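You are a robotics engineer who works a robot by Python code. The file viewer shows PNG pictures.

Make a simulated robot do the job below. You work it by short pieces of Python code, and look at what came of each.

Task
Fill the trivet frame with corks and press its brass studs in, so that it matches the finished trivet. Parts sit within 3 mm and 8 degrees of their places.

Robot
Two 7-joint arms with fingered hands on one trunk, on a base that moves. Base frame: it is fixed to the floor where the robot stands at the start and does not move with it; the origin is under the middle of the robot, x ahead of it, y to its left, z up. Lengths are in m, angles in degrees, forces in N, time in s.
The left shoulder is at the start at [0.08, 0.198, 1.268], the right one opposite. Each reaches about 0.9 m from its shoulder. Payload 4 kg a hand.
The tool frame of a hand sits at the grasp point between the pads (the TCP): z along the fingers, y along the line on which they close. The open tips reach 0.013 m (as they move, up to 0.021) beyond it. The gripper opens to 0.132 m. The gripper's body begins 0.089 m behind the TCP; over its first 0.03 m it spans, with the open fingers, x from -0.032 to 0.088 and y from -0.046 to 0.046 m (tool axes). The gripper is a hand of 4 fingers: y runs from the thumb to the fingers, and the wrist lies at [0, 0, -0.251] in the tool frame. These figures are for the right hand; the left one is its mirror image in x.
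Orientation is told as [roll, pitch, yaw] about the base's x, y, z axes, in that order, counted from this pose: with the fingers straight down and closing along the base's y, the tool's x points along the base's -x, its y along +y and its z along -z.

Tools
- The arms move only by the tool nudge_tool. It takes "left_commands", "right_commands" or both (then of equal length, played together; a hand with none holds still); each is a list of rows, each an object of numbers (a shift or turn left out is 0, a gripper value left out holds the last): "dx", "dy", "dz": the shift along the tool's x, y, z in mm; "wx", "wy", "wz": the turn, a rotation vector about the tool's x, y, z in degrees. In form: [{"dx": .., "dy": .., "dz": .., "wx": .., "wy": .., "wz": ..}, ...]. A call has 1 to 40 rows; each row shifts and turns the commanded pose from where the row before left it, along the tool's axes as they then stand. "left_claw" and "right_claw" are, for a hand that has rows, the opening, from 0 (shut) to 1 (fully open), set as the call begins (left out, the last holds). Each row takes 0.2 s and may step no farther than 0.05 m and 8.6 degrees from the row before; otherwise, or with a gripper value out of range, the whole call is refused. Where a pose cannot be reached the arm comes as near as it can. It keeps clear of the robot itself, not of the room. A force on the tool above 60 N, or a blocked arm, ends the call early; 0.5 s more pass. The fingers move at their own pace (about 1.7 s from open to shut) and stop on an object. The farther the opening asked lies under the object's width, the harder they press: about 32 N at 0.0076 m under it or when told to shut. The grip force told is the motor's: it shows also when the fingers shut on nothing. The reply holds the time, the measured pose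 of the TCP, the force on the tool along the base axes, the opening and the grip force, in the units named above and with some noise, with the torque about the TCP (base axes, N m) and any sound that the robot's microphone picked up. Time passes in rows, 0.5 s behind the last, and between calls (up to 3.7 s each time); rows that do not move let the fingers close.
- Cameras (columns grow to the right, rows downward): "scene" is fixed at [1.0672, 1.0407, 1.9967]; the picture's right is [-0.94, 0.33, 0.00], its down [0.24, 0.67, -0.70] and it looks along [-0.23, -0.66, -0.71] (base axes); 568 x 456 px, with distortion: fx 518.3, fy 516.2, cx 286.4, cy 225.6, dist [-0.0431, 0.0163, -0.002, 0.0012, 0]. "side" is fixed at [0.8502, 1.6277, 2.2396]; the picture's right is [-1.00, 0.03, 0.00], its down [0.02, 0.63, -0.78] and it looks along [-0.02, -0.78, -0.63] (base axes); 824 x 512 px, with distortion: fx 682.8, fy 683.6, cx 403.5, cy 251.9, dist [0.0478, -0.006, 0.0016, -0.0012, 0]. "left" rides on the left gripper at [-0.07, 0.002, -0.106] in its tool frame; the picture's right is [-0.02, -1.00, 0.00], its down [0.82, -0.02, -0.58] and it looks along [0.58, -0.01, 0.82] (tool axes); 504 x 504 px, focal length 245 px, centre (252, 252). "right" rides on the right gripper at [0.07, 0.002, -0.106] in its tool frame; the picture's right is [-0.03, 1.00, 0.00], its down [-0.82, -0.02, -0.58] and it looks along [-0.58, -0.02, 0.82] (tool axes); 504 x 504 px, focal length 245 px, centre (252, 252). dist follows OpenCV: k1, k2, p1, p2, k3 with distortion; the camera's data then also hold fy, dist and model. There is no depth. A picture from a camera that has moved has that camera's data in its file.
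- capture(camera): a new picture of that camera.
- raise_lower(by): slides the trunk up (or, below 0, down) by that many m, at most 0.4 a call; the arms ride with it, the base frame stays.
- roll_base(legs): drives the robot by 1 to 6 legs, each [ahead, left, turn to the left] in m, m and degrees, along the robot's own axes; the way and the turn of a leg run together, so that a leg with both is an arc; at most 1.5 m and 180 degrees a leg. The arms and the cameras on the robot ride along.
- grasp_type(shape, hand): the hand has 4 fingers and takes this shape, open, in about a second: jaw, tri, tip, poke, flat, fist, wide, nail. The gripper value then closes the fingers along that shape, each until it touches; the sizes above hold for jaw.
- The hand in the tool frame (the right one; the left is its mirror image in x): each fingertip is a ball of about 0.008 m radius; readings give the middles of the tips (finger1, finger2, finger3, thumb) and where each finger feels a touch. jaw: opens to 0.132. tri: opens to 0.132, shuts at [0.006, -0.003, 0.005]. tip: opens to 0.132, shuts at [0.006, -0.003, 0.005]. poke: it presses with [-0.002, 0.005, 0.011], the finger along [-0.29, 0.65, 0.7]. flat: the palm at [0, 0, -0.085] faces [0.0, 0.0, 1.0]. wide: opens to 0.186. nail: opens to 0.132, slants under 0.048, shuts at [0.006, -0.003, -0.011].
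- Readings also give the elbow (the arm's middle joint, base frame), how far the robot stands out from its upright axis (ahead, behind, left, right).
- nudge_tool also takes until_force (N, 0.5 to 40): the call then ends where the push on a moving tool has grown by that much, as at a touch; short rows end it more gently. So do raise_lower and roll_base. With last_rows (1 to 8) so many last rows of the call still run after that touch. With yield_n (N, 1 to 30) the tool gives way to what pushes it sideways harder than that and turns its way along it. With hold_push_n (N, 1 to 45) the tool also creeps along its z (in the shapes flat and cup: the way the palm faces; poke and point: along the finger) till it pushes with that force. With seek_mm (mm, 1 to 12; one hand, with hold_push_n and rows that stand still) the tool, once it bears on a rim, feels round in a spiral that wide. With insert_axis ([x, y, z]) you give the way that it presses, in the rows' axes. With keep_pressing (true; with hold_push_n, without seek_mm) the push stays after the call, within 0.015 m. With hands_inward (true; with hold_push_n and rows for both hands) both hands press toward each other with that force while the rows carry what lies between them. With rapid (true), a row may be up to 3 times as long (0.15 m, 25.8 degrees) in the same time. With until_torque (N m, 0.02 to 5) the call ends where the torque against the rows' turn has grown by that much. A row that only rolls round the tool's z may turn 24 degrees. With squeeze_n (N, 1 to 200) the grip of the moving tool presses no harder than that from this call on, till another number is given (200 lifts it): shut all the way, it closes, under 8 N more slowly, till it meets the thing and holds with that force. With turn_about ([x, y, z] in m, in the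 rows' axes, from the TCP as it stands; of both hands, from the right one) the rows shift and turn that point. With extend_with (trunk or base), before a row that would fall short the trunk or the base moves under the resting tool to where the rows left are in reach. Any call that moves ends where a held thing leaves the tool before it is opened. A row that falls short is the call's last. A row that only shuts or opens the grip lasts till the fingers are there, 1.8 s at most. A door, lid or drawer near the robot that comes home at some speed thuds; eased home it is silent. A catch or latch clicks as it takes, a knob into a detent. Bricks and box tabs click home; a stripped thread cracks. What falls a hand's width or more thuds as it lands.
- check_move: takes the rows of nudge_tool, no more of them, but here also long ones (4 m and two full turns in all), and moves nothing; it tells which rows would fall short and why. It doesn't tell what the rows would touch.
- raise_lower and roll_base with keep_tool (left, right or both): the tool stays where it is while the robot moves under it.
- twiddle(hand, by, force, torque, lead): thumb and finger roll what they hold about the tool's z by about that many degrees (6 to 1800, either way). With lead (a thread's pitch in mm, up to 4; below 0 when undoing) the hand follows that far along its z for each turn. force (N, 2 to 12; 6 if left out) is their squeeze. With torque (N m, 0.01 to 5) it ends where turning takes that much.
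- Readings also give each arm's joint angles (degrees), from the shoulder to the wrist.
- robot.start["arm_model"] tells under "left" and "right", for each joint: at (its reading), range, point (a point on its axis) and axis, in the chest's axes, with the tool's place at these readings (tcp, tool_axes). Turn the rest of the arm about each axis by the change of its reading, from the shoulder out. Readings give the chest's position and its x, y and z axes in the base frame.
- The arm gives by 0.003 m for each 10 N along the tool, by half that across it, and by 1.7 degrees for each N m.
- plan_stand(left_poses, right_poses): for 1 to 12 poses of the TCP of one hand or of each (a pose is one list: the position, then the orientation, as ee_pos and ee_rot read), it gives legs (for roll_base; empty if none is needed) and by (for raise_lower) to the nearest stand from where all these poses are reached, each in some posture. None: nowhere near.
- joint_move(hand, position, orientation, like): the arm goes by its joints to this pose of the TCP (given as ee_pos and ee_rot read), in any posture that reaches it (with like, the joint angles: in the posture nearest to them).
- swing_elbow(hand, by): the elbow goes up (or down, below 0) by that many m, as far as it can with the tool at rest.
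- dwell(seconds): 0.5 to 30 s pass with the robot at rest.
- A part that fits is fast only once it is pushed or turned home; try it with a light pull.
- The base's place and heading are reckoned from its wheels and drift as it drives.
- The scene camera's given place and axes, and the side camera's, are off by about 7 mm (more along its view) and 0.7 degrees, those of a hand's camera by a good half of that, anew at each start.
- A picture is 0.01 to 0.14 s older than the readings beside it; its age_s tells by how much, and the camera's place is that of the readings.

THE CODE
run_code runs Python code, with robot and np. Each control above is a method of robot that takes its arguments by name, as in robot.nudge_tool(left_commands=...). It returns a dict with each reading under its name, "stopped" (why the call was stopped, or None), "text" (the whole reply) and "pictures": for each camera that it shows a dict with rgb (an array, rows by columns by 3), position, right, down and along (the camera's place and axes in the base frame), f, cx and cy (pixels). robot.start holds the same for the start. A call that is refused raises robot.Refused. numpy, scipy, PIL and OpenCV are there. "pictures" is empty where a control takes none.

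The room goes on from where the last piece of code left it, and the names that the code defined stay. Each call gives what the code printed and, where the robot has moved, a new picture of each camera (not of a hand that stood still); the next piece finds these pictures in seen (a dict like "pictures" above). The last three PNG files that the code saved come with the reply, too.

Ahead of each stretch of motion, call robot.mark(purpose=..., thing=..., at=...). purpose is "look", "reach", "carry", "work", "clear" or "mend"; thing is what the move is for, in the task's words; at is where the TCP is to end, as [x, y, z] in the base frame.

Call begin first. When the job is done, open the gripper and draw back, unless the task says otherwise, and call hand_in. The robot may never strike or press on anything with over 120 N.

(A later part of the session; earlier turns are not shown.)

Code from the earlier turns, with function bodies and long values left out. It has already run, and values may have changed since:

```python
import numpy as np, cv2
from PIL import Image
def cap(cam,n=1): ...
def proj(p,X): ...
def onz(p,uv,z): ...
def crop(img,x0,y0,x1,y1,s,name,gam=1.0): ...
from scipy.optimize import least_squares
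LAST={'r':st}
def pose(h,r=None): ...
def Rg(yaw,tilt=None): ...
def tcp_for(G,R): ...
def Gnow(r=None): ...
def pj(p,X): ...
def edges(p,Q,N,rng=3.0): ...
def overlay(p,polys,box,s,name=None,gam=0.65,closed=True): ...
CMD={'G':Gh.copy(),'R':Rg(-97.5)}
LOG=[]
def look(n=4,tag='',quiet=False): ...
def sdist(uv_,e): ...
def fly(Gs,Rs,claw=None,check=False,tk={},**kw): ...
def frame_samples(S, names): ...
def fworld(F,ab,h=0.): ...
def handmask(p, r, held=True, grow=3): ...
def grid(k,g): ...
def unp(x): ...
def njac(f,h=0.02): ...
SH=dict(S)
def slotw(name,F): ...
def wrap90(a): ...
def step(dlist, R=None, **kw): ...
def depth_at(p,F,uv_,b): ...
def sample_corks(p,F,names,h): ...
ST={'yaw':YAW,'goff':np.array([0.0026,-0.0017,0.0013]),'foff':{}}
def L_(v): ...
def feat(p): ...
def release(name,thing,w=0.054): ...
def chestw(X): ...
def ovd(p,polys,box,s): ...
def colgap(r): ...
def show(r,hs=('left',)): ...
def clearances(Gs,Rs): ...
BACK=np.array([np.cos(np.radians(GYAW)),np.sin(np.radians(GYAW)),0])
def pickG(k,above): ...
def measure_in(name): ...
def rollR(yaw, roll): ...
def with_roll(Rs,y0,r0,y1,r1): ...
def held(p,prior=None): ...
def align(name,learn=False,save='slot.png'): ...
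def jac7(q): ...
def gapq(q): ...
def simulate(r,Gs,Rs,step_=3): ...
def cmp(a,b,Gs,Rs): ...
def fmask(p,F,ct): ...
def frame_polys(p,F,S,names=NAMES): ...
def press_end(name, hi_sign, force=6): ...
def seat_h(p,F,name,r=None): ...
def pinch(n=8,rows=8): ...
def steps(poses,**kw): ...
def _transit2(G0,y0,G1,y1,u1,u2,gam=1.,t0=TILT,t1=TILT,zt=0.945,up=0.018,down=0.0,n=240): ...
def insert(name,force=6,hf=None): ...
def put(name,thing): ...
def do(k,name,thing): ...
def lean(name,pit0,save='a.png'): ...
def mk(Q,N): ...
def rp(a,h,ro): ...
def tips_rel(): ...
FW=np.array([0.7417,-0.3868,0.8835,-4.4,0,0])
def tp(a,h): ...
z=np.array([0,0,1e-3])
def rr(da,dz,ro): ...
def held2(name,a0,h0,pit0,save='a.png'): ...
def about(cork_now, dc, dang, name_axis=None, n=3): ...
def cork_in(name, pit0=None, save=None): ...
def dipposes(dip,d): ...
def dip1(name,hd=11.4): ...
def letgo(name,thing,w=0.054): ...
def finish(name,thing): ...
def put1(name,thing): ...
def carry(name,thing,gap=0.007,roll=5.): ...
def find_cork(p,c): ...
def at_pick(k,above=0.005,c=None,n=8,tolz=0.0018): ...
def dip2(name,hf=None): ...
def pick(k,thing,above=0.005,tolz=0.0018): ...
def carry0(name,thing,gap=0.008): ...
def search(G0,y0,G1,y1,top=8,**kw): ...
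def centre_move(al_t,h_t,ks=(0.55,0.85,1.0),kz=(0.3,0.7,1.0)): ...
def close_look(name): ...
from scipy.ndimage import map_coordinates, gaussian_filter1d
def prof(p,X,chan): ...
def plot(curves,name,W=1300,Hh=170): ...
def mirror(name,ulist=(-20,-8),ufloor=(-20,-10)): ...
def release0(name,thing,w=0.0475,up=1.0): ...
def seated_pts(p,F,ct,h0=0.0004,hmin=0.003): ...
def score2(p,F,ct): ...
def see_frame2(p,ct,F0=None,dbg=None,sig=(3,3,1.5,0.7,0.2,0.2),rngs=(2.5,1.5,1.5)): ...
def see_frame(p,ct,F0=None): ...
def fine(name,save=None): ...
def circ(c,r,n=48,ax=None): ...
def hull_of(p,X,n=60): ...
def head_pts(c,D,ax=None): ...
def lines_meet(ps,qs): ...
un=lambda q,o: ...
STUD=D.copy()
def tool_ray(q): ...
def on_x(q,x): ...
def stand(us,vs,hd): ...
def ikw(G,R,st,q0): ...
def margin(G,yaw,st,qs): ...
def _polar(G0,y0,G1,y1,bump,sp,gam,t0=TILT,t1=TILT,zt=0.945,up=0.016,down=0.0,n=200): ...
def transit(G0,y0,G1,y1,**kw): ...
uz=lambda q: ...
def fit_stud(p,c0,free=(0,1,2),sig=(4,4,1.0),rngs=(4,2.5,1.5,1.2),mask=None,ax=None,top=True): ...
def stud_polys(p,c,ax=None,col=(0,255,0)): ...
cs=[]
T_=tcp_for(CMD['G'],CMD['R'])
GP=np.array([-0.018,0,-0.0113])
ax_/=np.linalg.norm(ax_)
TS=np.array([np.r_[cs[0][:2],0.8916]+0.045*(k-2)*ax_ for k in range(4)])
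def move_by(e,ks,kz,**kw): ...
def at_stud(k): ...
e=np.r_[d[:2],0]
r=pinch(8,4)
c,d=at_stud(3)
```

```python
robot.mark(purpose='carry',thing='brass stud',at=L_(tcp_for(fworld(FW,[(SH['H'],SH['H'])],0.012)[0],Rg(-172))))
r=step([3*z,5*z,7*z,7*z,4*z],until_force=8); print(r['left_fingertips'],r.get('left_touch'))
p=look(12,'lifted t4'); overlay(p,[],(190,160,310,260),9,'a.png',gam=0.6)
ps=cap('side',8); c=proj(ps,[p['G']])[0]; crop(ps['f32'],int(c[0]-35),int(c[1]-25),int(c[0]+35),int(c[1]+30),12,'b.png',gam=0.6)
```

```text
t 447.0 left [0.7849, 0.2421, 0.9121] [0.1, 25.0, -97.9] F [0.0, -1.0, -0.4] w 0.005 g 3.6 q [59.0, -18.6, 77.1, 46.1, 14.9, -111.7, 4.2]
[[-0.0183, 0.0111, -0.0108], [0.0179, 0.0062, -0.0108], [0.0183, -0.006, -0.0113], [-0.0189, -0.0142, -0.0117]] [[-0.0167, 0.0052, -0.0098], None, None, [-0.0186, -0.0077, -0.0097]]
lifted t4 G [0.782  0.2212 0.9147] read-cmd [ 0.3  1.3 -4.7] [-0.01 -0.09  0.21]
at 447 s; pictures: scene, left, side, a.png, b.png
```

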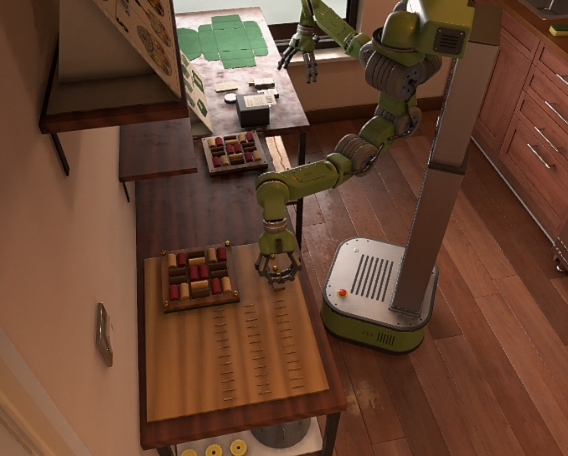

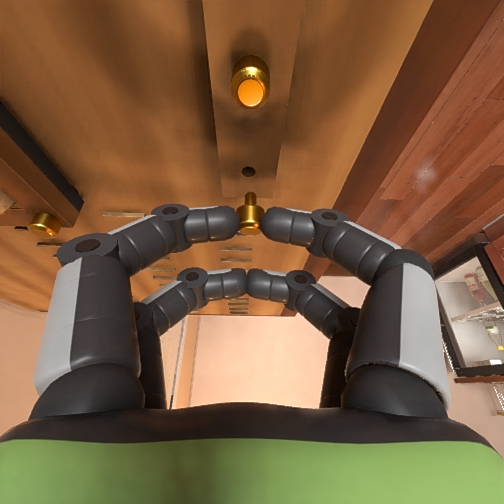

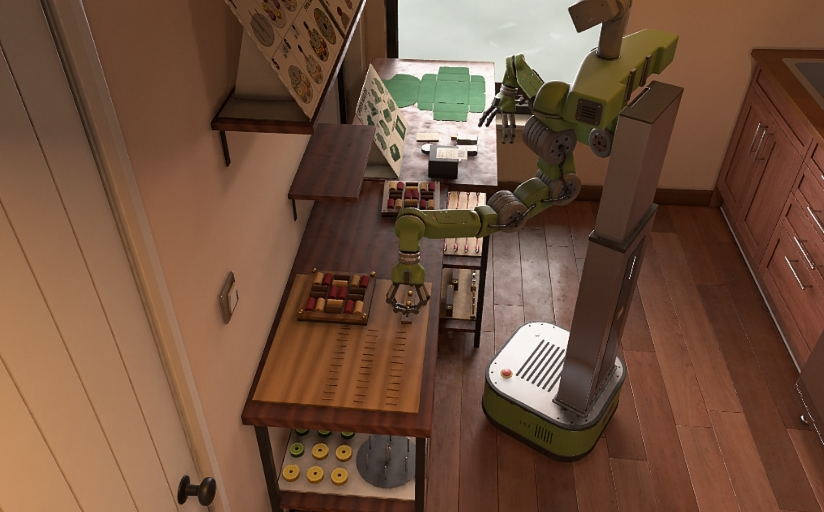

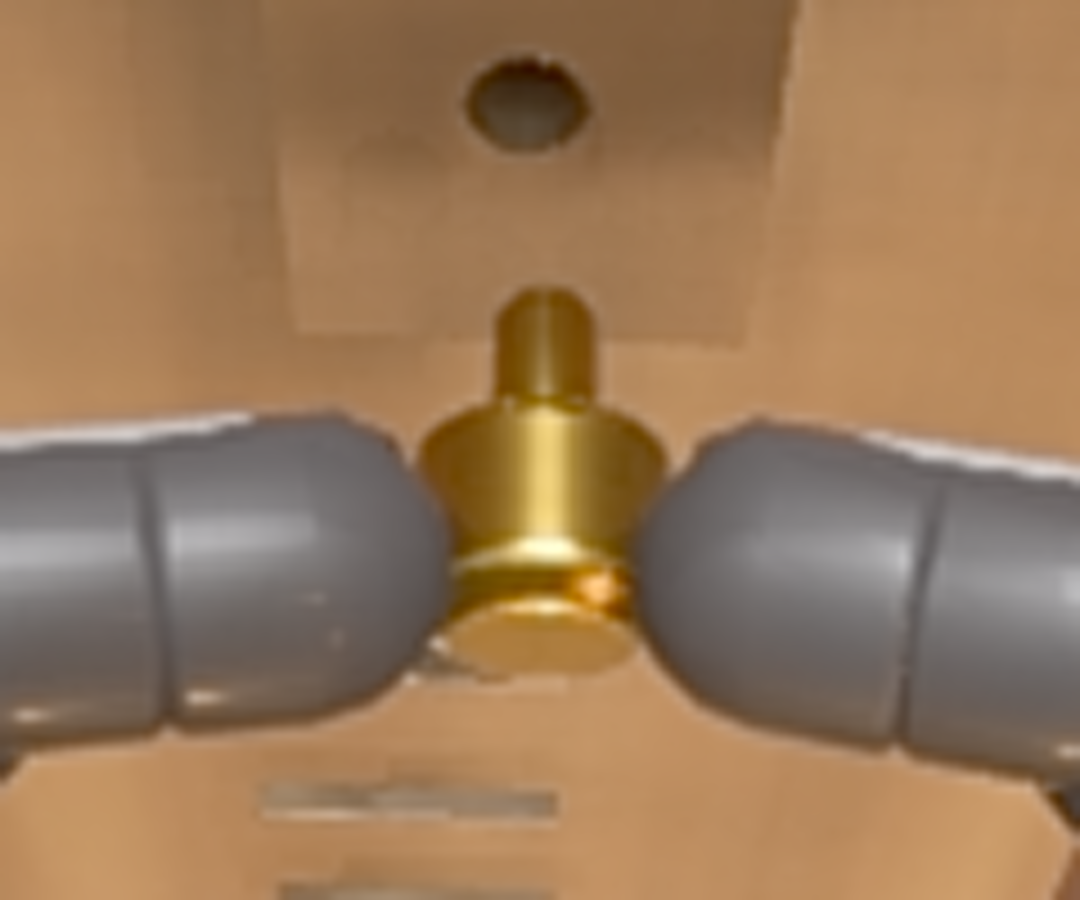

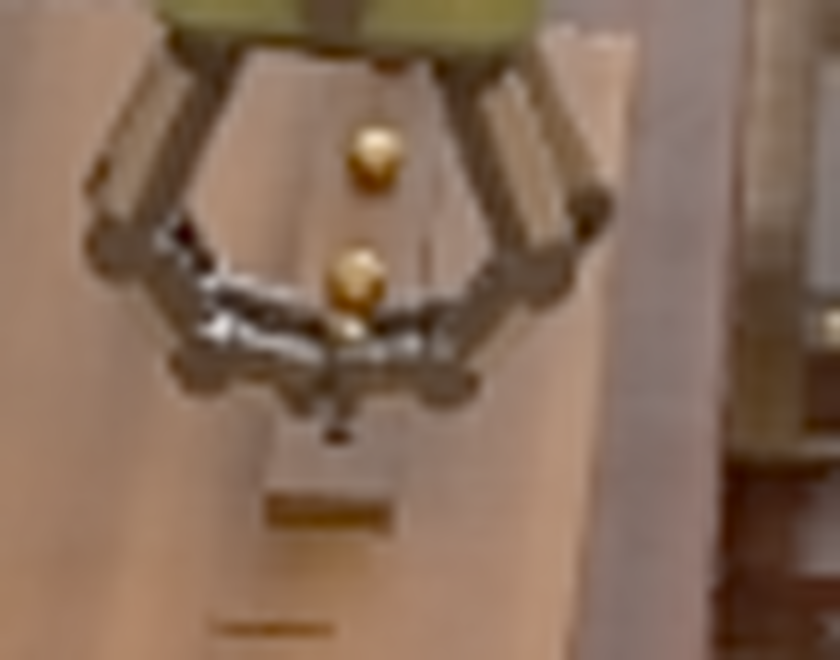

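```python
SHK=np.array([0.003,0.012])
def stud_axis(p,a,b):
    hd=p['Rt'][:,0].copy(); hd[2]=0; hd/=np.linalg.norm(hd); y=np.cross([0,0,1.],hd)
    v=np.array([0,0,1.])+np.tan(np.radians(a))*hd+np.tan(np.radians(b))*y; return v/np.linalg.norm(v),hd,y
def shank_pts(c,ax,S): return np.vstack([circ(c-ax*STUD[3],S[0],ax=ax),circ(c-ax*(STUD[3]+S[1]-0.0006),S[0],ax=ax),circ(c-ax*(STUD[3]+S[1]),S[0]-0.0006,ax=ax)])
def ballmask(p,r,grow=1.5):
    m=np.zeros((504,504),np.uint8); T,R=pose('left',r)
    for i in(0,3):
        t=np.array(r['left_fingertips'][i]); t=np.array([-0.018,t[1],-0.0113])
        for k in np.linspace(0,1,6):
            X=T+R@(t+k*np.array([0,np.sign(t[1])*0.0205,-0.0075])); q=pj(p,X); cv2.circle(m,tuple((q*16).round().astype(int)),int(16*(245*0.008/((X-p['position'])@p['along'])+grow)),1,-1,cv2.LINE_8,4)
    return m
def fit_held(p,x0,free=(0,1,2,3,4),sig=(2,2,1.5,15,6,0.5,3),rngs=(3,2,1.5,1.2),save=None,shank=True,r=None):
    # x: top middle from the pinch (ahead, left, up; mm), lean ahead, lean left (deg), shank radius, length (mm)
    x=np.array(x0,float); xi=x.copy(); free=list(free); sig=np.array(sig,float); m=ballmask(p,r or LAST['r'])
    def geo(x): ax,hd,y=stud_axis(p,x[3],x[4]); return p['G']+1e-3*(x[0]*hd+x[1]*y+[0,0,x[2]]),ax,x[5:7]*1e-3
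    def vis(Q): qi=np.clip(Q.round().astype(int),0,503); return m[qi[:,1],qi[:,0]]==0
    for rng in rngs:
        c,ax,S=geo(x); Q,N=hull_of(p,head_pts(c,STUD,ax),56); k=vis(Q); Q,N=Q[k],N[k]; e,g=edges(p,Q,N,rng); w=np.minimum(g/.06,1)*np.where(N[:,1]>0.45,0.4,1)
        Q2,N2=hull_of(p,circ(c,STUD[1],ax=ax),28); k=vis(Q2); Q2,N2=Q2[k],N2[k]; e2,g2=edges(p,Q2,N2,rng); w2=np.minimum(g2/.06,1)*0.7
        Q3,N3=hull_of(p,shank_pts(c,ax,S),40); k=sdist(pj(p,head_pts(c,STUD,ax)),Q3)>1.5; Q3,N3=Q3[k],N3[k]
        if shank and len(Q3): e3,g3=edges(p,Q3,N3,rng); w3=np.minimum(g3/.06,1)
        def f(d):
            y=x.copy(); y[free]+=d; c,ax,S=geo(y); o=[w*sdist(pj(p,head_pts(c,STUD,ax)),e),w2*sdist(pj(p,circ(c,STUD[1],ax=ax)),e2),((y-xi)/sig)[free]]
            if shank and len(Q3): o.append(w3*sdist(pj(p,shank_pts(c,ax,S)),e3))
            return np.concatenate(o)
        s=least_squares(f,np.zeros(len(free)),loss='soft_l1',f_scale=0.3,jac=lambda d:np.array([(f(d+0.02*np.eye(len(d))[i])-f(d))/0.02 for i in range(len(d))]).T,max_nfev=15); x[free]+=s.x
    c,ax,S=geo(x); tip=c-ax*(STUD[3]+S[1])
    if save: q=pj(p,c); overlay(p,stud_polys(p,c,ax)+[(hull_of(p,shank_pts(c,ax,S))[0],(0,255,255))],(q[0]-50,q[1]-70,q[0]+50,q[1]+20),9,save,gam=0.6)
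    return x,np.median(np.abs(s.fun)),c,ax,tip
for a0 in(8,16,24):
    x,er,c,ax,tip=fit_held(p,[2+a0/8,1.5,1.5,a0,0,3,12],free=range(7),save='a.png' if a0==16 else None); print(x.round(2),round(er,2),((tip-p['G'])*1e3).round(1))
Q=uz2=np.array([528,105])/9+[190,160]-0.45; print('hole',onz(p,[Q],0.8812)[0].round(4),'radius',125/9/2/245*((onz(p,[Q],0.8812)[0]-p['position'])@p['along']))
```

```text
[ 3.32  1.02  1.31  4.83  0.19  2.77 10.72] 0.17 [ -0.7   1.7 -19.8]
[ 3.86  0.99  0.94  6.39  0.14  2.74 14.61] 0.17 [ -0.8   1.2 -24. ]
[ 3.93  0.94  1.15 10.77  0.03  2.71 15.06] 0.22 [ -1.   -0.7 -23.9]
hole [0.7822 0.2205 0.8812] radius 0.0036249446547848107
at 447 s; pictures: a.png
```

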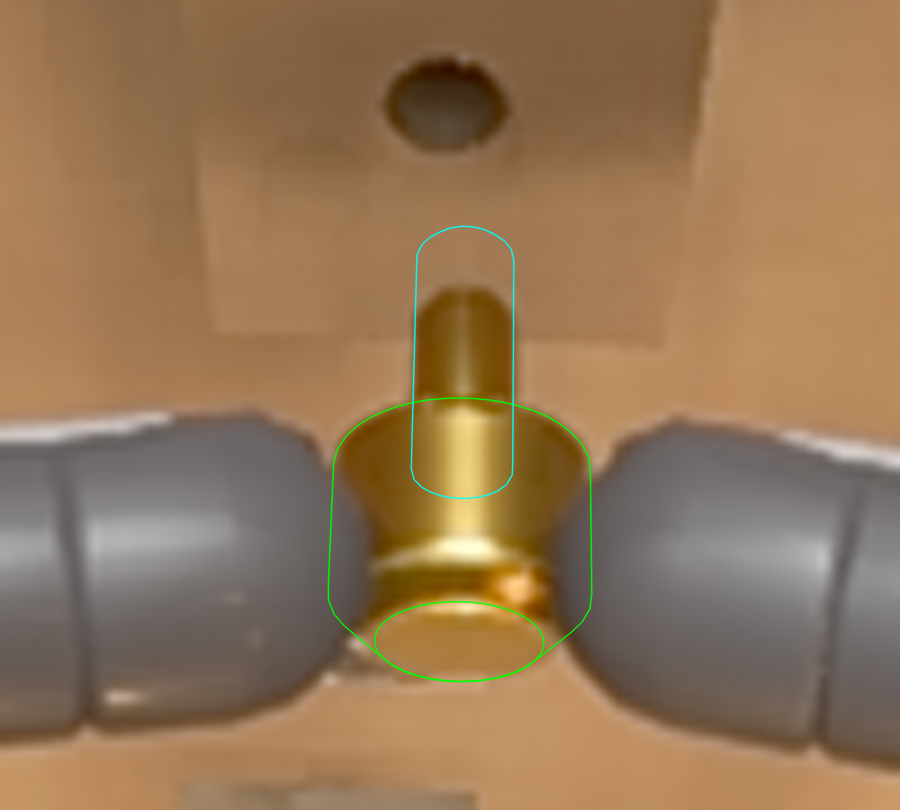

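```python
def vprof(p,c,half=1.2):
    q=pj(p,c); ys=np.arange(q[1]-48,q[1]+10,0.1); f=p['f32']; xs=q[0]+np.linspace(-half,half,5)[None,:]+0.02*(q[1]-ys)[:,None]
    return ys,[map_coordinates(f[...,k],[np.repeat(ys[:,None],5,1),xs],order=3).mean(1) for k in(0,2,1)]
e0=[e for e in LOG if e['tag']=='at stud']
cur=[]
for e,c_ in((e0[1],np.array([0.7822,0.2204,0.8913])),(e0[2],np.array([0.7819,0.2243,0.89])),(LOG[-1],c)):
    ys,pr=vprof(e['p'],c_); cur.append((ys,pr,e['tag']))
plot(cur,'a.png',W=1500,Hh=250)
def feats(p,x):
    ax,hd,y=stud_axis(p,x[3],x[4]); c=p['G']+1e-3*(x[0]*hd+x[1]*y+[0,0,x[2]]); b=np.cross(ax,np.cross(hd,ax)); b=-b/np.linalg.norm(b)
    return pj(p,np.array([c-ax*(STUD[3]+x[6]*1e-3-0.0005)+b*x[5]*1e-3,c-ax*STUD[3]+b*STUD[0],c-ax*STUD[2]+b*STUD[0],c+b*STUD[1],c-b*STUD[1]]))[:,1]
print(feats(e0[1]['p'],[1.0,0,0.1,0,0,3,10]).round(2))
```

```text
[189.03 198.3  211.89 220.06 231.29]
at 447 s; pictures: a.png
```

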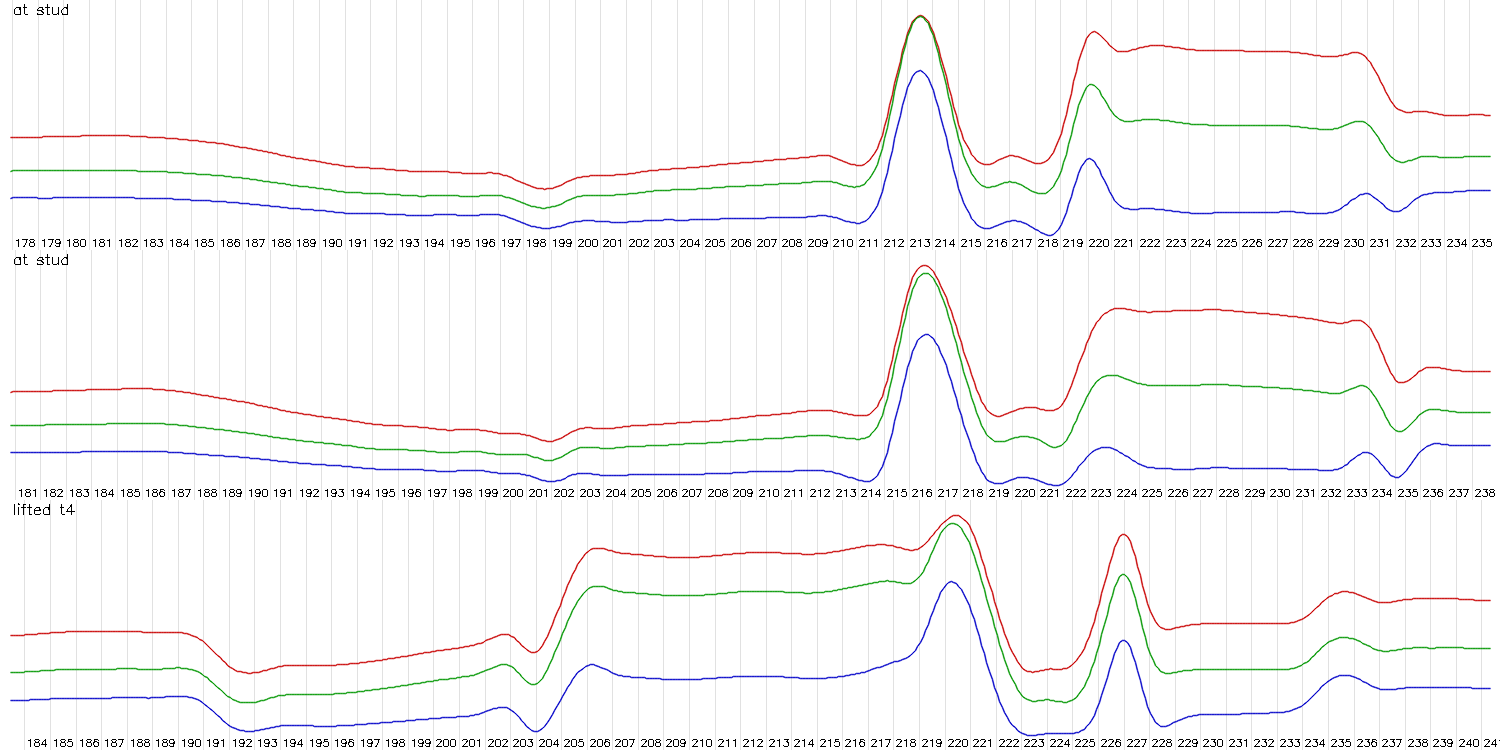

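```python
r=robot.dwell(seconds=1.2); show(r); print(r['left_fingertips'],r.get('left_touch'))
p2=look(12,'lifted t4 b'); cur=[]
for pp in(p,p2): ys,pr=vprof(pp,pp['G']+(c-p['G'])); cur.append((ys,pr,''))
plot(cur,'b.png',W=1500,Hh=250)
for pp in(p,p2):
    x,er,c_,ax,tip=fit_held(pp,[4,1,1.2,9,0,2.8,10],free=range(7),sig=(2,2,1.5,4,6,0.5,3),save='a.png'); print(x.round(2),round(er,2),((tip-pp['G'])*1e3).round(1))
```

```text
t 448.2 left [0.785, 0.2422, 0.9118] [0.1, 24.9, -97.9] F [-0.1, -0.2, -0.3] w 0.005 g 3.6 q [59.0, -18.6, 77.1, 46.1, 14.9, -111.7, 4.2]
[[-0.0183, 0.0111, -0.0108], [0.0179, 0.0062, -0.0108], [0.0183, -0.006, -0.0113], [-0.0189, -0.0142, -0.0117]] [[-0.0166, 0.0047, -0.0103], None, None, [-0.0183, -0.0082, -0.0099]]
lifted t4 b G [0.7821 0.2213 0.9145] read-cmd [ 0.4  1.4 -5. ] [-0.11 -0.08  0.21]
[ 3.82  1.03  0.93  5.97  0.23  2.77 10.51] 0.15 [ -0.7   1.8 -19.9]
[ 3.88  1.04  0.86  6.3   0.23  2.77 10.46] 0.16 [ -0.7   1.7 -19.9]
at 448 s; pictures: scene, side, b.png, a.png
```

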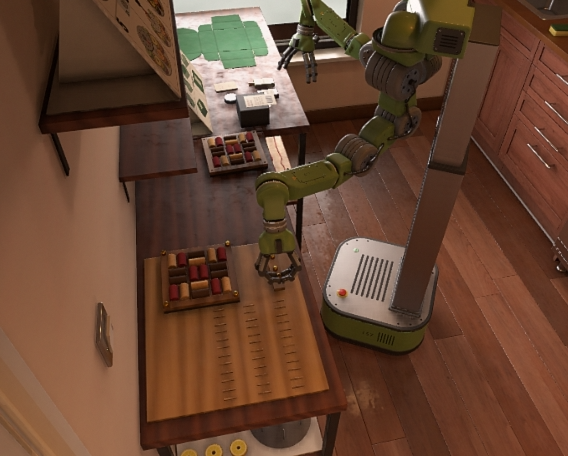

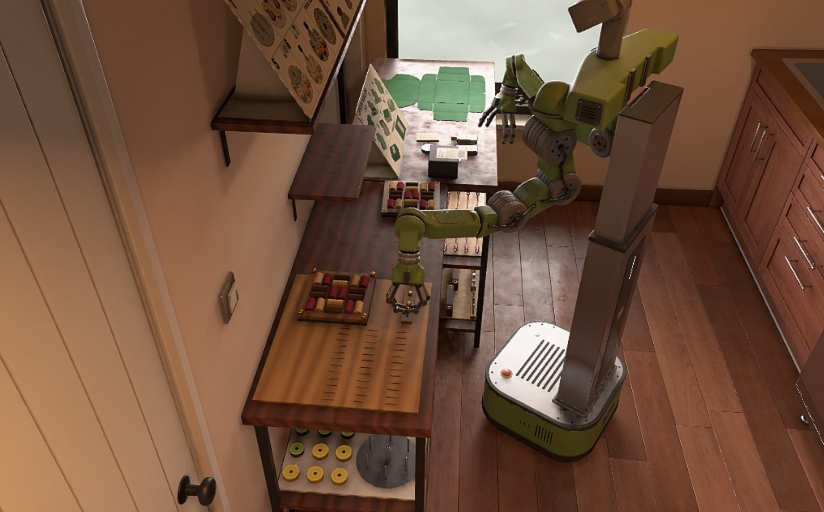

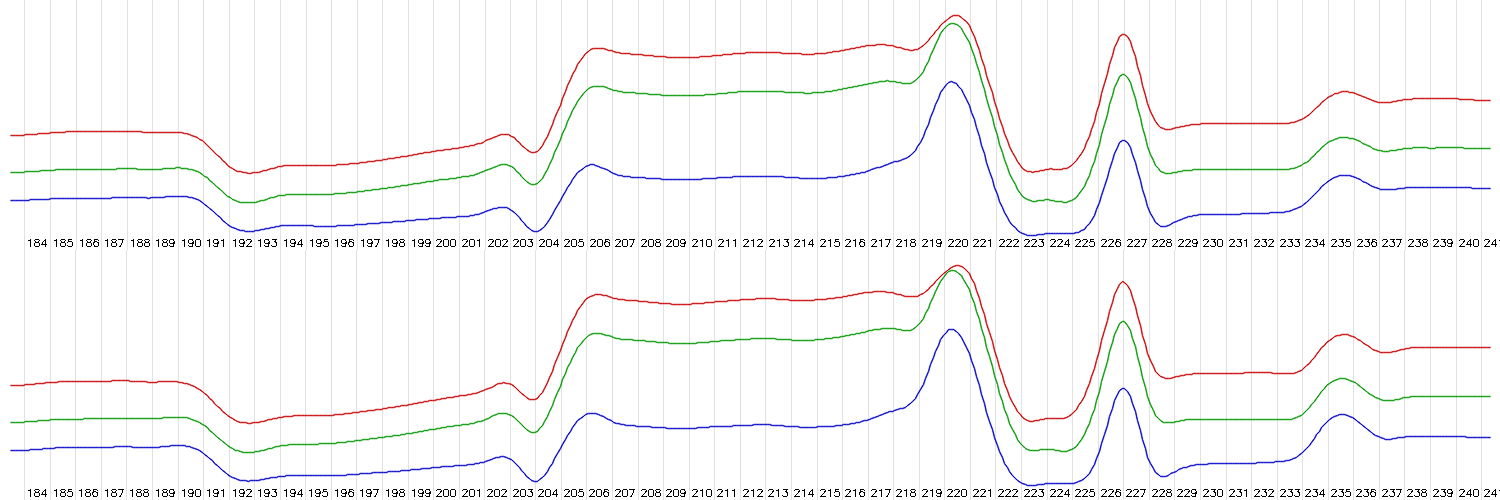

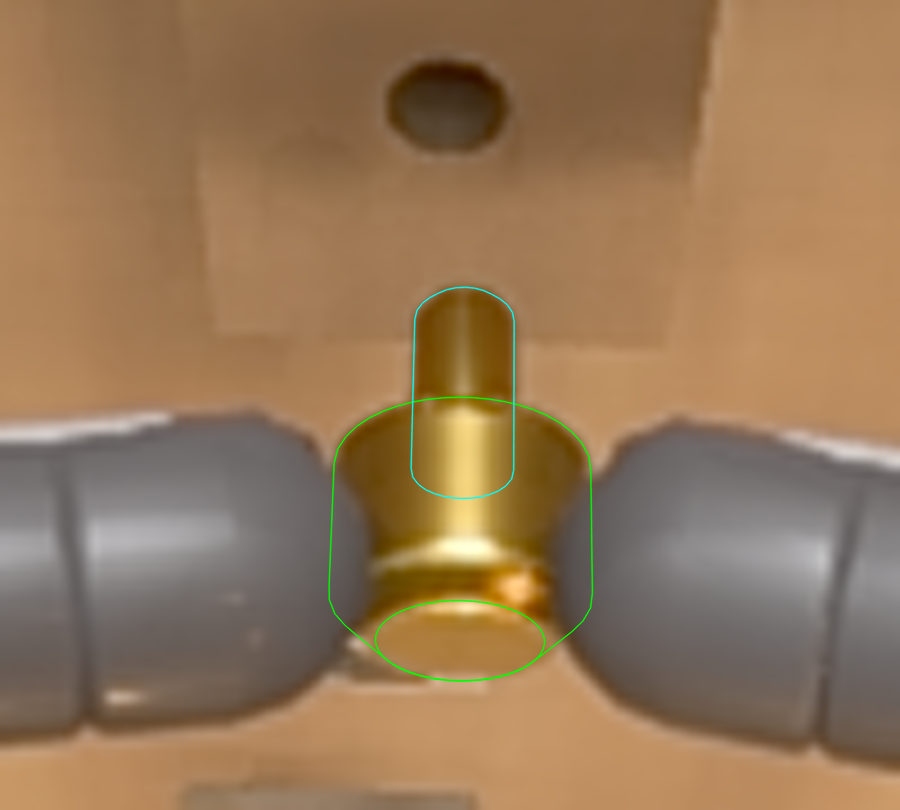

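```python
HAB=dict(h1=(1,-1),h2=(-1,-1),h3=(1,1),h4=(-1,1))
def holew(h,F): a,b=HAB[h]; return fworld(F,[(a*SH['H'],b*SH['H'])])[0]
def note_held(p,x,c,ax,tip): ST.update(xs=x.copy(),tipT=p['Rt'].T@(tip-p['G']),topT=p['Rt'].T@(c-p['G']),axT=p['Rt'].T@ax)
x,er,c_,ax,tip=fit_held(p2,[4,1,1.0,7.5,0,2.8,10.3],free=(0,1,2,4),sig=(2,2,1.5,4,6,0.5,3)); print(x.round(2),er); note_held(p2,x,c_,ax,tip)
ST['tilt']=25.; ST['rc']=np.array([0.0004,0.0012,-0.004])
def carry_stud(h,yaw,gap=0.006):
    tilt=ST['tilt']+float(np.clip(ST['xs'][3],-4,9)); R=Rg(yaw,tilt); G=holew(h,FW)+[0,0,gap]-R@ST['tipT']-ST['rc']
    robot.mark(purpose='carry',thing='brass stud',at=L_(tcp_for(G-[0,0,gap+0.009],R)))
    Gs,Rs=transit(CMD['G'],ST['yaw'],G,yaw,t0=ST['tilt'],t1=tilt,up=0.002,down=0.008)
    r=fly(Gs,Rs,tk=dict(acc=0.18,dec=0.2)); ST.update(yaw=yaw,tilt=tilt); print(r['left_fingertips'],r.get('left_touch'),'column gap',round(colgap(r),3))
carry_stud('h3',-172)
p=look(12,'over h3'); overlay(p,frame_polys(p,FW,SH,[]),(130,110,370,270),5,'a.png',gam=0.55)
```

```text
[ 4.25  1.03  0.66  7.5   0.24  2.8  10.3 ] 0.179519323922392
path: bump -0.040 at 0.50 turn 1.7 shelf gap 0.036 column gap 0.036 rows 17 J3max 83 J6max 118
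t 452.8 left [0.8549, -0.2971, 0.9117] [0.2, 32.8, -171.8] F [-0.3, 0.8, 0.1] w 0.0037 g 3.0 q [-4.2, -6.6, 67.1, 41.3, 4.3, -96.1, -11.2]
[[-0.0183, 0.0118, -0.0105], [0.0179, 0.0062, -0.0108], [0.0183, -0.006, -0.0113], [-0.0188, -0.0122, -0.011]] [[-0.0168, 0.0063, -0.0084], None, None, [-0.0177, -0.0066, -0.0091]] column gap 0.078
over h3 G [ 0.8339 -0.3001  0.9114] read-cmd [ 0.4  0.4 -2.6] [-0.12 -0.32  0.09]
at 453 s; pictures: scene, left, side, a.png
```

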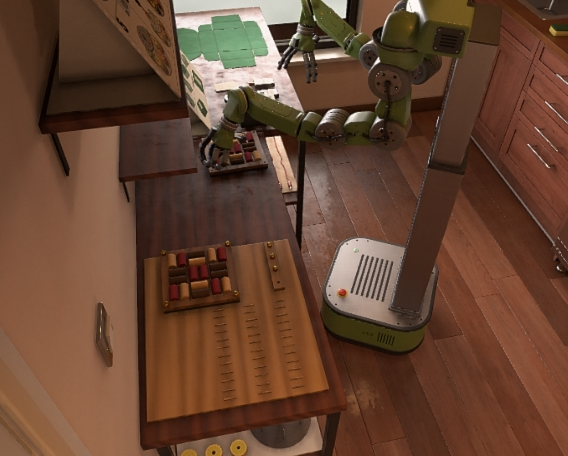

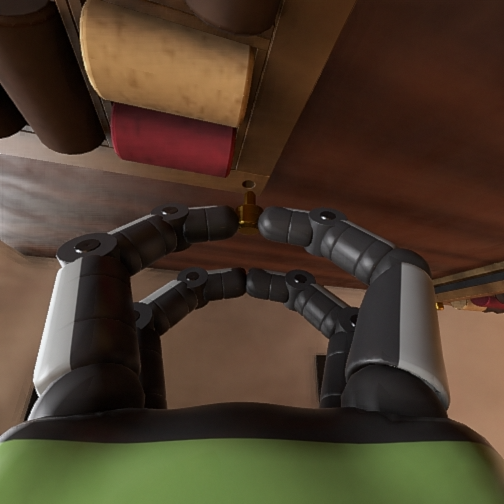

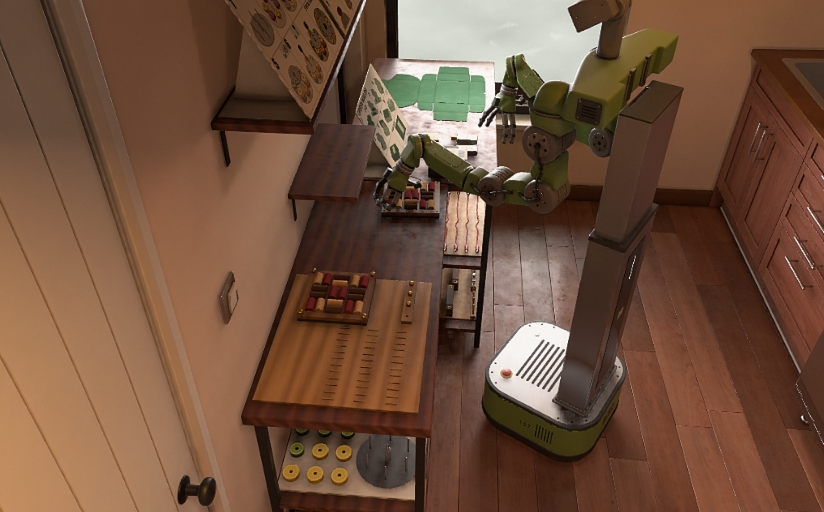

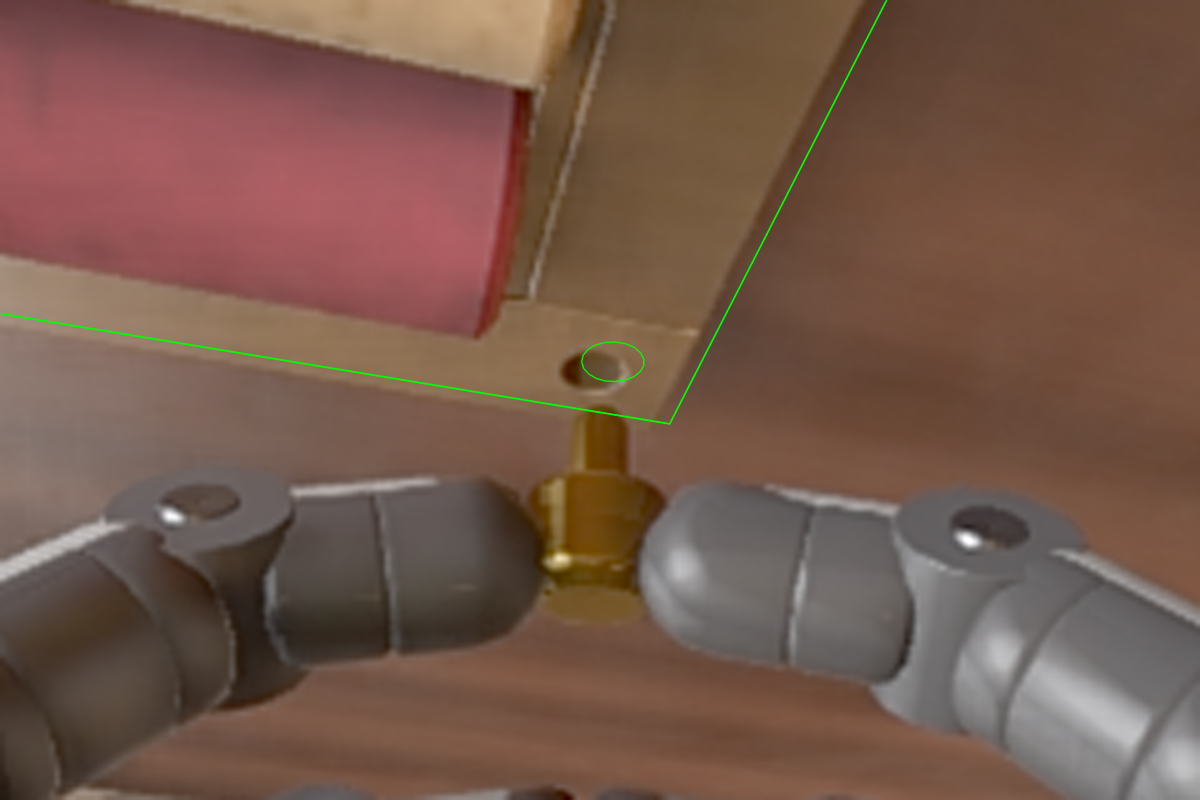

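```python
def ballmask2(p,grow=2):
    m=handmask(p,LAST['r'],held=None,grow=grow); return m
def fit_hole(p,h0,rngs=(3,2,1.2),mask=None):
    c=np.array(h0,float)
    for rng in rngs:
        Q,N=hull_of(p,circ(c,SH['rh']),32)
        if mask is not None: k=mask(Q); Q,N=Q[k],N[k]
        e,g=edges(p,Q,N,rng); w=np.minimum(g/.05,1)
        f=lambda d: np.r_[w*sdist(pj(p,circ(c+np.r_[d*1e-3,0],SH['rh'])),e),d/5]
        s=least_squares(f,np.zeros(2),loss='soft_l1',f_scale=0.3,jac=lambda d:np.array([(f(d+0.02*np.eye(2)[i])-f(d))/0.02 for i in range(2)]).T,max_nfev=15); c[:2]+=s.x*1e-3
    return c,np.median(np.abs(s.fun))
def over_hole(h,F0=None,save='a.png',n=16,x0=None):
    p=look(n,'over '+h,quiet=True); F0=ST['F'] if F0 is None else F0
    tipW=p['G']+p['Rt']@ST['tipT']; topW=p['G']+p['Rt']@ST['topT']; axW=p['Rt']@ST['axT']; _,hd,y=stud_axis(p,0,0)
    xs=np.array([(topW-p['G'])@hd*1e3,(topW-p['G'])@y*1e3,(topW-p['G'])[2]*1e3,np.degrees(np.arctan(axW@hd/axW[2])),np.degrees(np.arctan(axW@y/axW[2])),2.8,10.3]) if x0 is None else np.array(x0,float)
    x,er,c,ax,tip=fit_held(p,xs,free=(0,1,2,3,4),sig=(1,1.5,1,4,3,0.5,3))
    global _stud_mask; _stud_mask=cv2.convexHull(pj(p,np.vstack([head_pts(c,STUD,ax),shank_pts(c,ax,x[5:7]*1e-3)])).round().astype(np.int32))
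    F,ef,nf=see_frame2(p,None,F0,rngs=(2.5,1.5,1.5)); H=holew(h,F); sh_=pj(p,shank_pts(c,ax,x[5:7]*1e-3))
    Hh,eh=fit_hole(p,H,rngs=(1.5,1.2),mask=lambda Q:sdist(sh_,Q)>1.5)
    d=tip-Hh; ST.update(F=F,d=d,hd=hd,yl=y,H=Hh,ray=(Hh-p['position'])/np.linalg.norm(Hh-p['position'])); note_held(p,x,c,ax,tip)
    print('stud',x[:5].round(1),round(er,2),'| frame',F[:4].round(4),round(ef,2),nf,'hole fit moved',((Hh-H)*1e3).round(1)[:2],round(eh,2))
    print('tip from hole: ahead %.2f left %.2f up %.2f | px'%(d@hd*1e3,d@y*1e3,d[2]*1e3),(pj(p,tip)-pj(p,Hh)).round(2),'F',LAST['r']['left_ft_force'],'grip',LAST['r']['left_gripper_force'])
    q=pj(p,Hh); box=(q[0]-45,q[1]-30,q[0]+45,q[1]+60)
    a=overlay(p,frame_polys(p,F,SH,[])+[(pj(p,circ(Hh,SH['rh'])),(255,0,255)),(pj(p,circ(tip,0.0028)),(255,255,0))]+stud_polys(p,c,ax,(0,255,255))+[(hull_of(p,shank_pts(c,ax,x[5:7]*1e-3))[0],(0,255,255))],box,9,gam=0.5)
    Image.fromarray(np.hstack([a,overlay(p,[],box,9,gam=0.5)])).save(save); return d
_stud_mask=None; fmask0=fmask
def fmask(p,F,ct):
    m=fmask0(p,F,ct)
    if _stud_mask is not None: cv2.fillConvexPoly(m,_stud_mask,1); cv2.polylines(m,[_stud_mask],True,1,3)
    return m
H0=onz(p,[(130+595/5-0.4,110+372/5-0.4)],0.8841)[0]; F0=FW.copy(); F0[2]=0.8841; F0[:2]+=(H0-holew('h3',FW))[:2]; print(F0)
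d=over_hole('h3',F0)
see_frame2(LOG[-1]['p'],None,ST['F'],dbg='b.png')
```

```text
[ 0.74282357 -0.38261633  0.8841     -4.44        0.          0.        ]
stud [ 4.2  0.6  1.1  0.9 -0.2] 0.22 | frame [ 0.7437 -0.3825  0.883  -4.6003] 0.25 43 hole fit moved [ 0.1 -0.2] 0.14
tip from hole: ahead -3.89 left 1.12 up 8.76 | px [1.97 9.62] F [-0.3, 0.8, 0.1] grip 3.0
at 453 s; pictures: a.png, b.png
```

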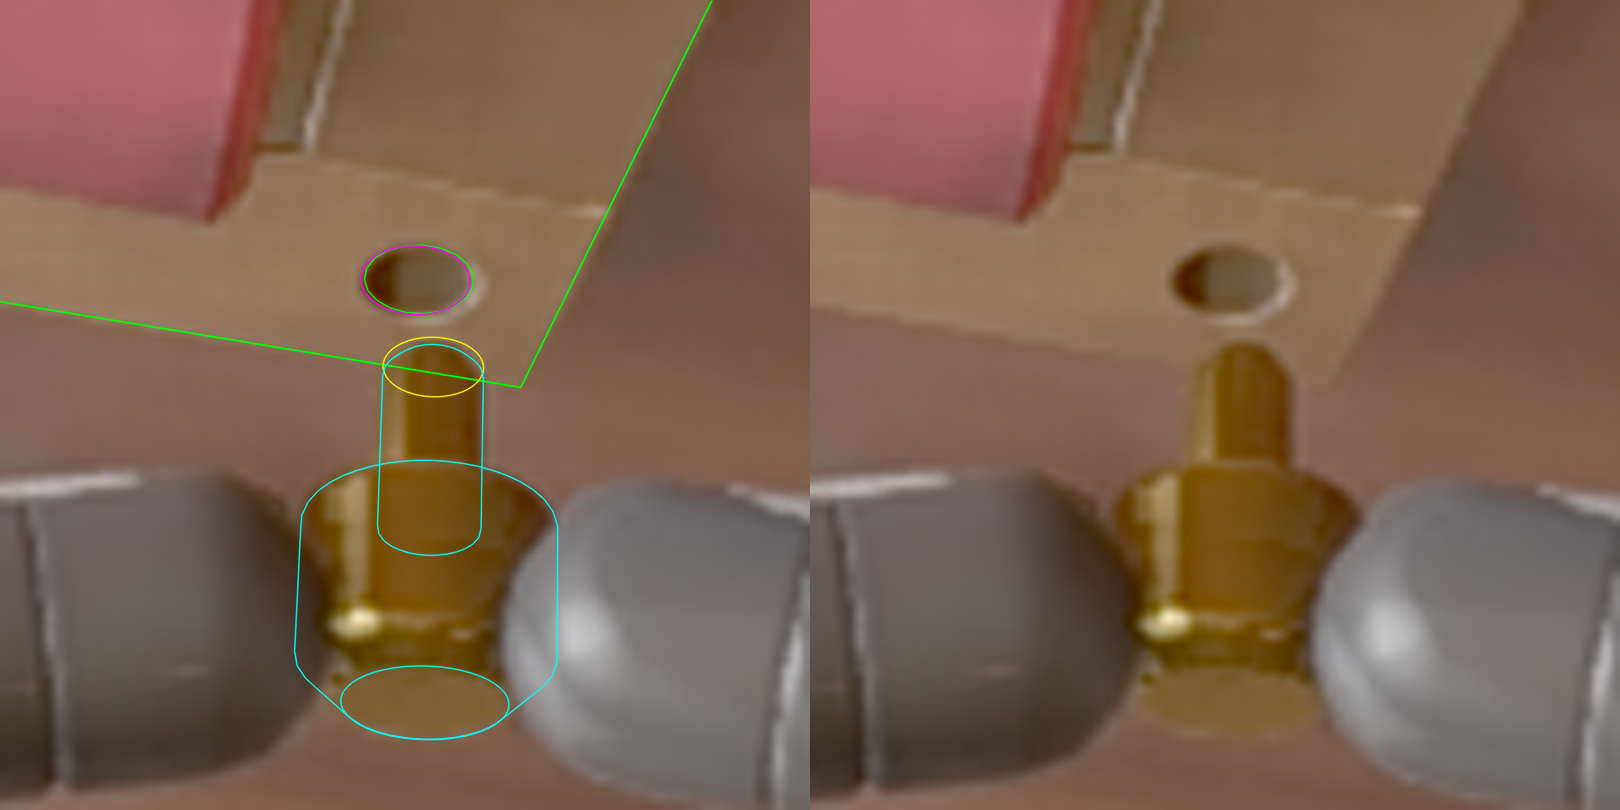

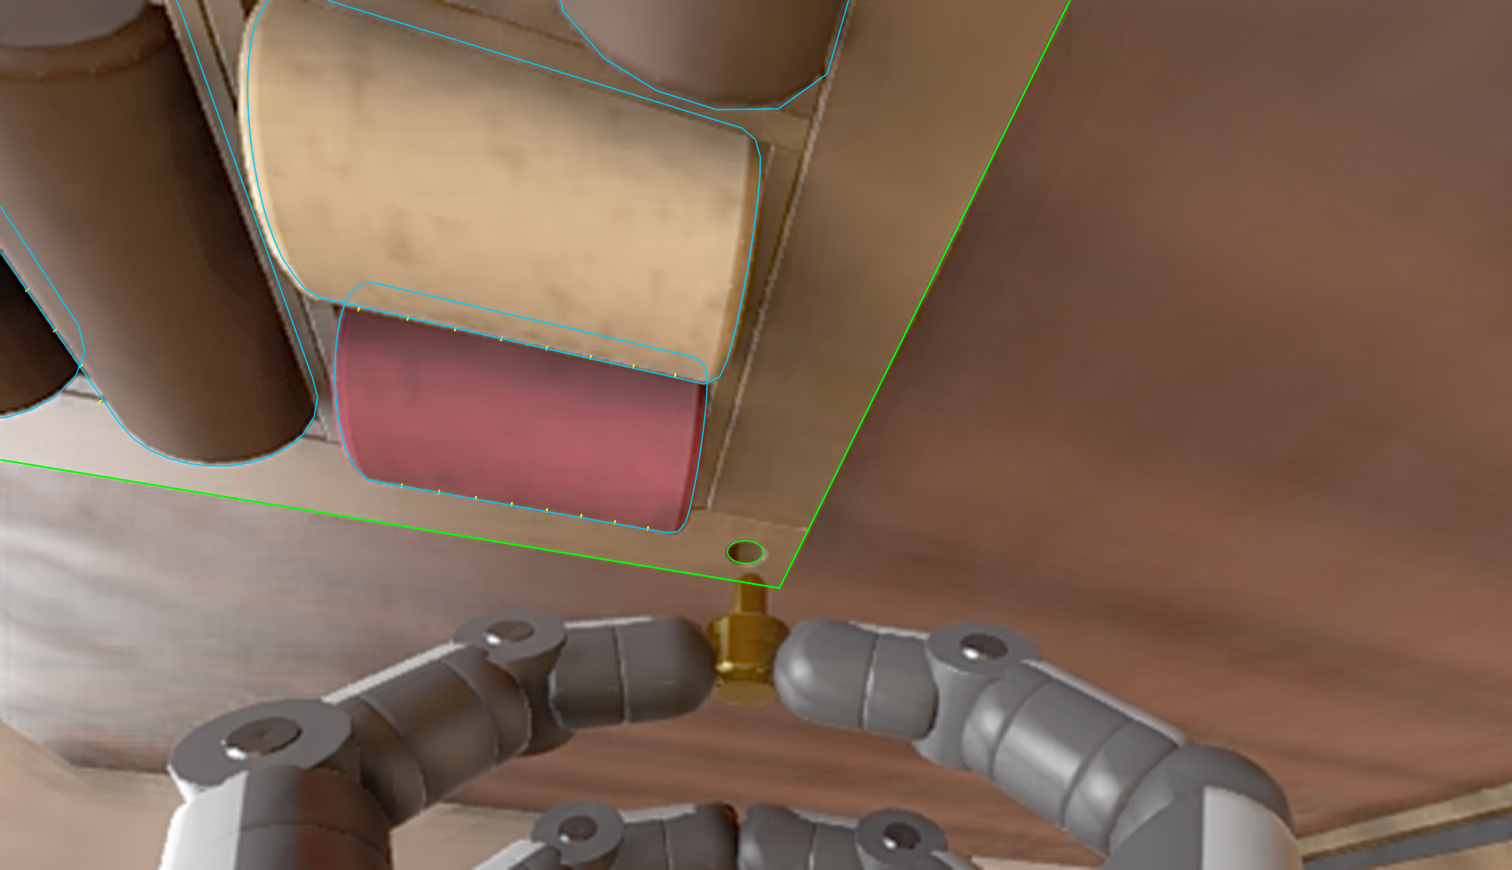

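```python
HB=np.array([0.3,0.3])   # the fitted hole lies this much short of and right of the true middle
def to_hole(ah,up,ks,kz,**kw):
    e=((ah+HB[0])*ST['hd']+HB[1]*ST['yl']+[0,0,up])*1e-3-ST['d']; return move_by(e,ks,kz,**kw)
r=to_hole(-0.7,1.8,(0.45,0.85,1),(0.35,0.75,1),until_force=2)
d=over_hole('h3')
```

```text
t 453.7 left [0.8577, -0.2965, 0.9046] [0.2, 32.7, -171.8] F [-0.1, -0.2, 0.2] w 0.0037 g 3.8 q [-3.9, -5.8, 65.9, 40.7, 3.8, -94.8, -11.6]
stud [4.5 0.6 0.9 1.5 0.6] 0.16 | frame [ 0.7435 -0.382   0.8825 -4.4094] 0.16 34 hole fit moved [ 0.2 -0.5] 0.15
tip from hole: ahead -0.69 left 0.59 up 2.03 | px [1.11 2.59] F [-0.1, -0.2, 0.2] grip 3.8
at 454 s; pictures: scene, left, side, a.png
```

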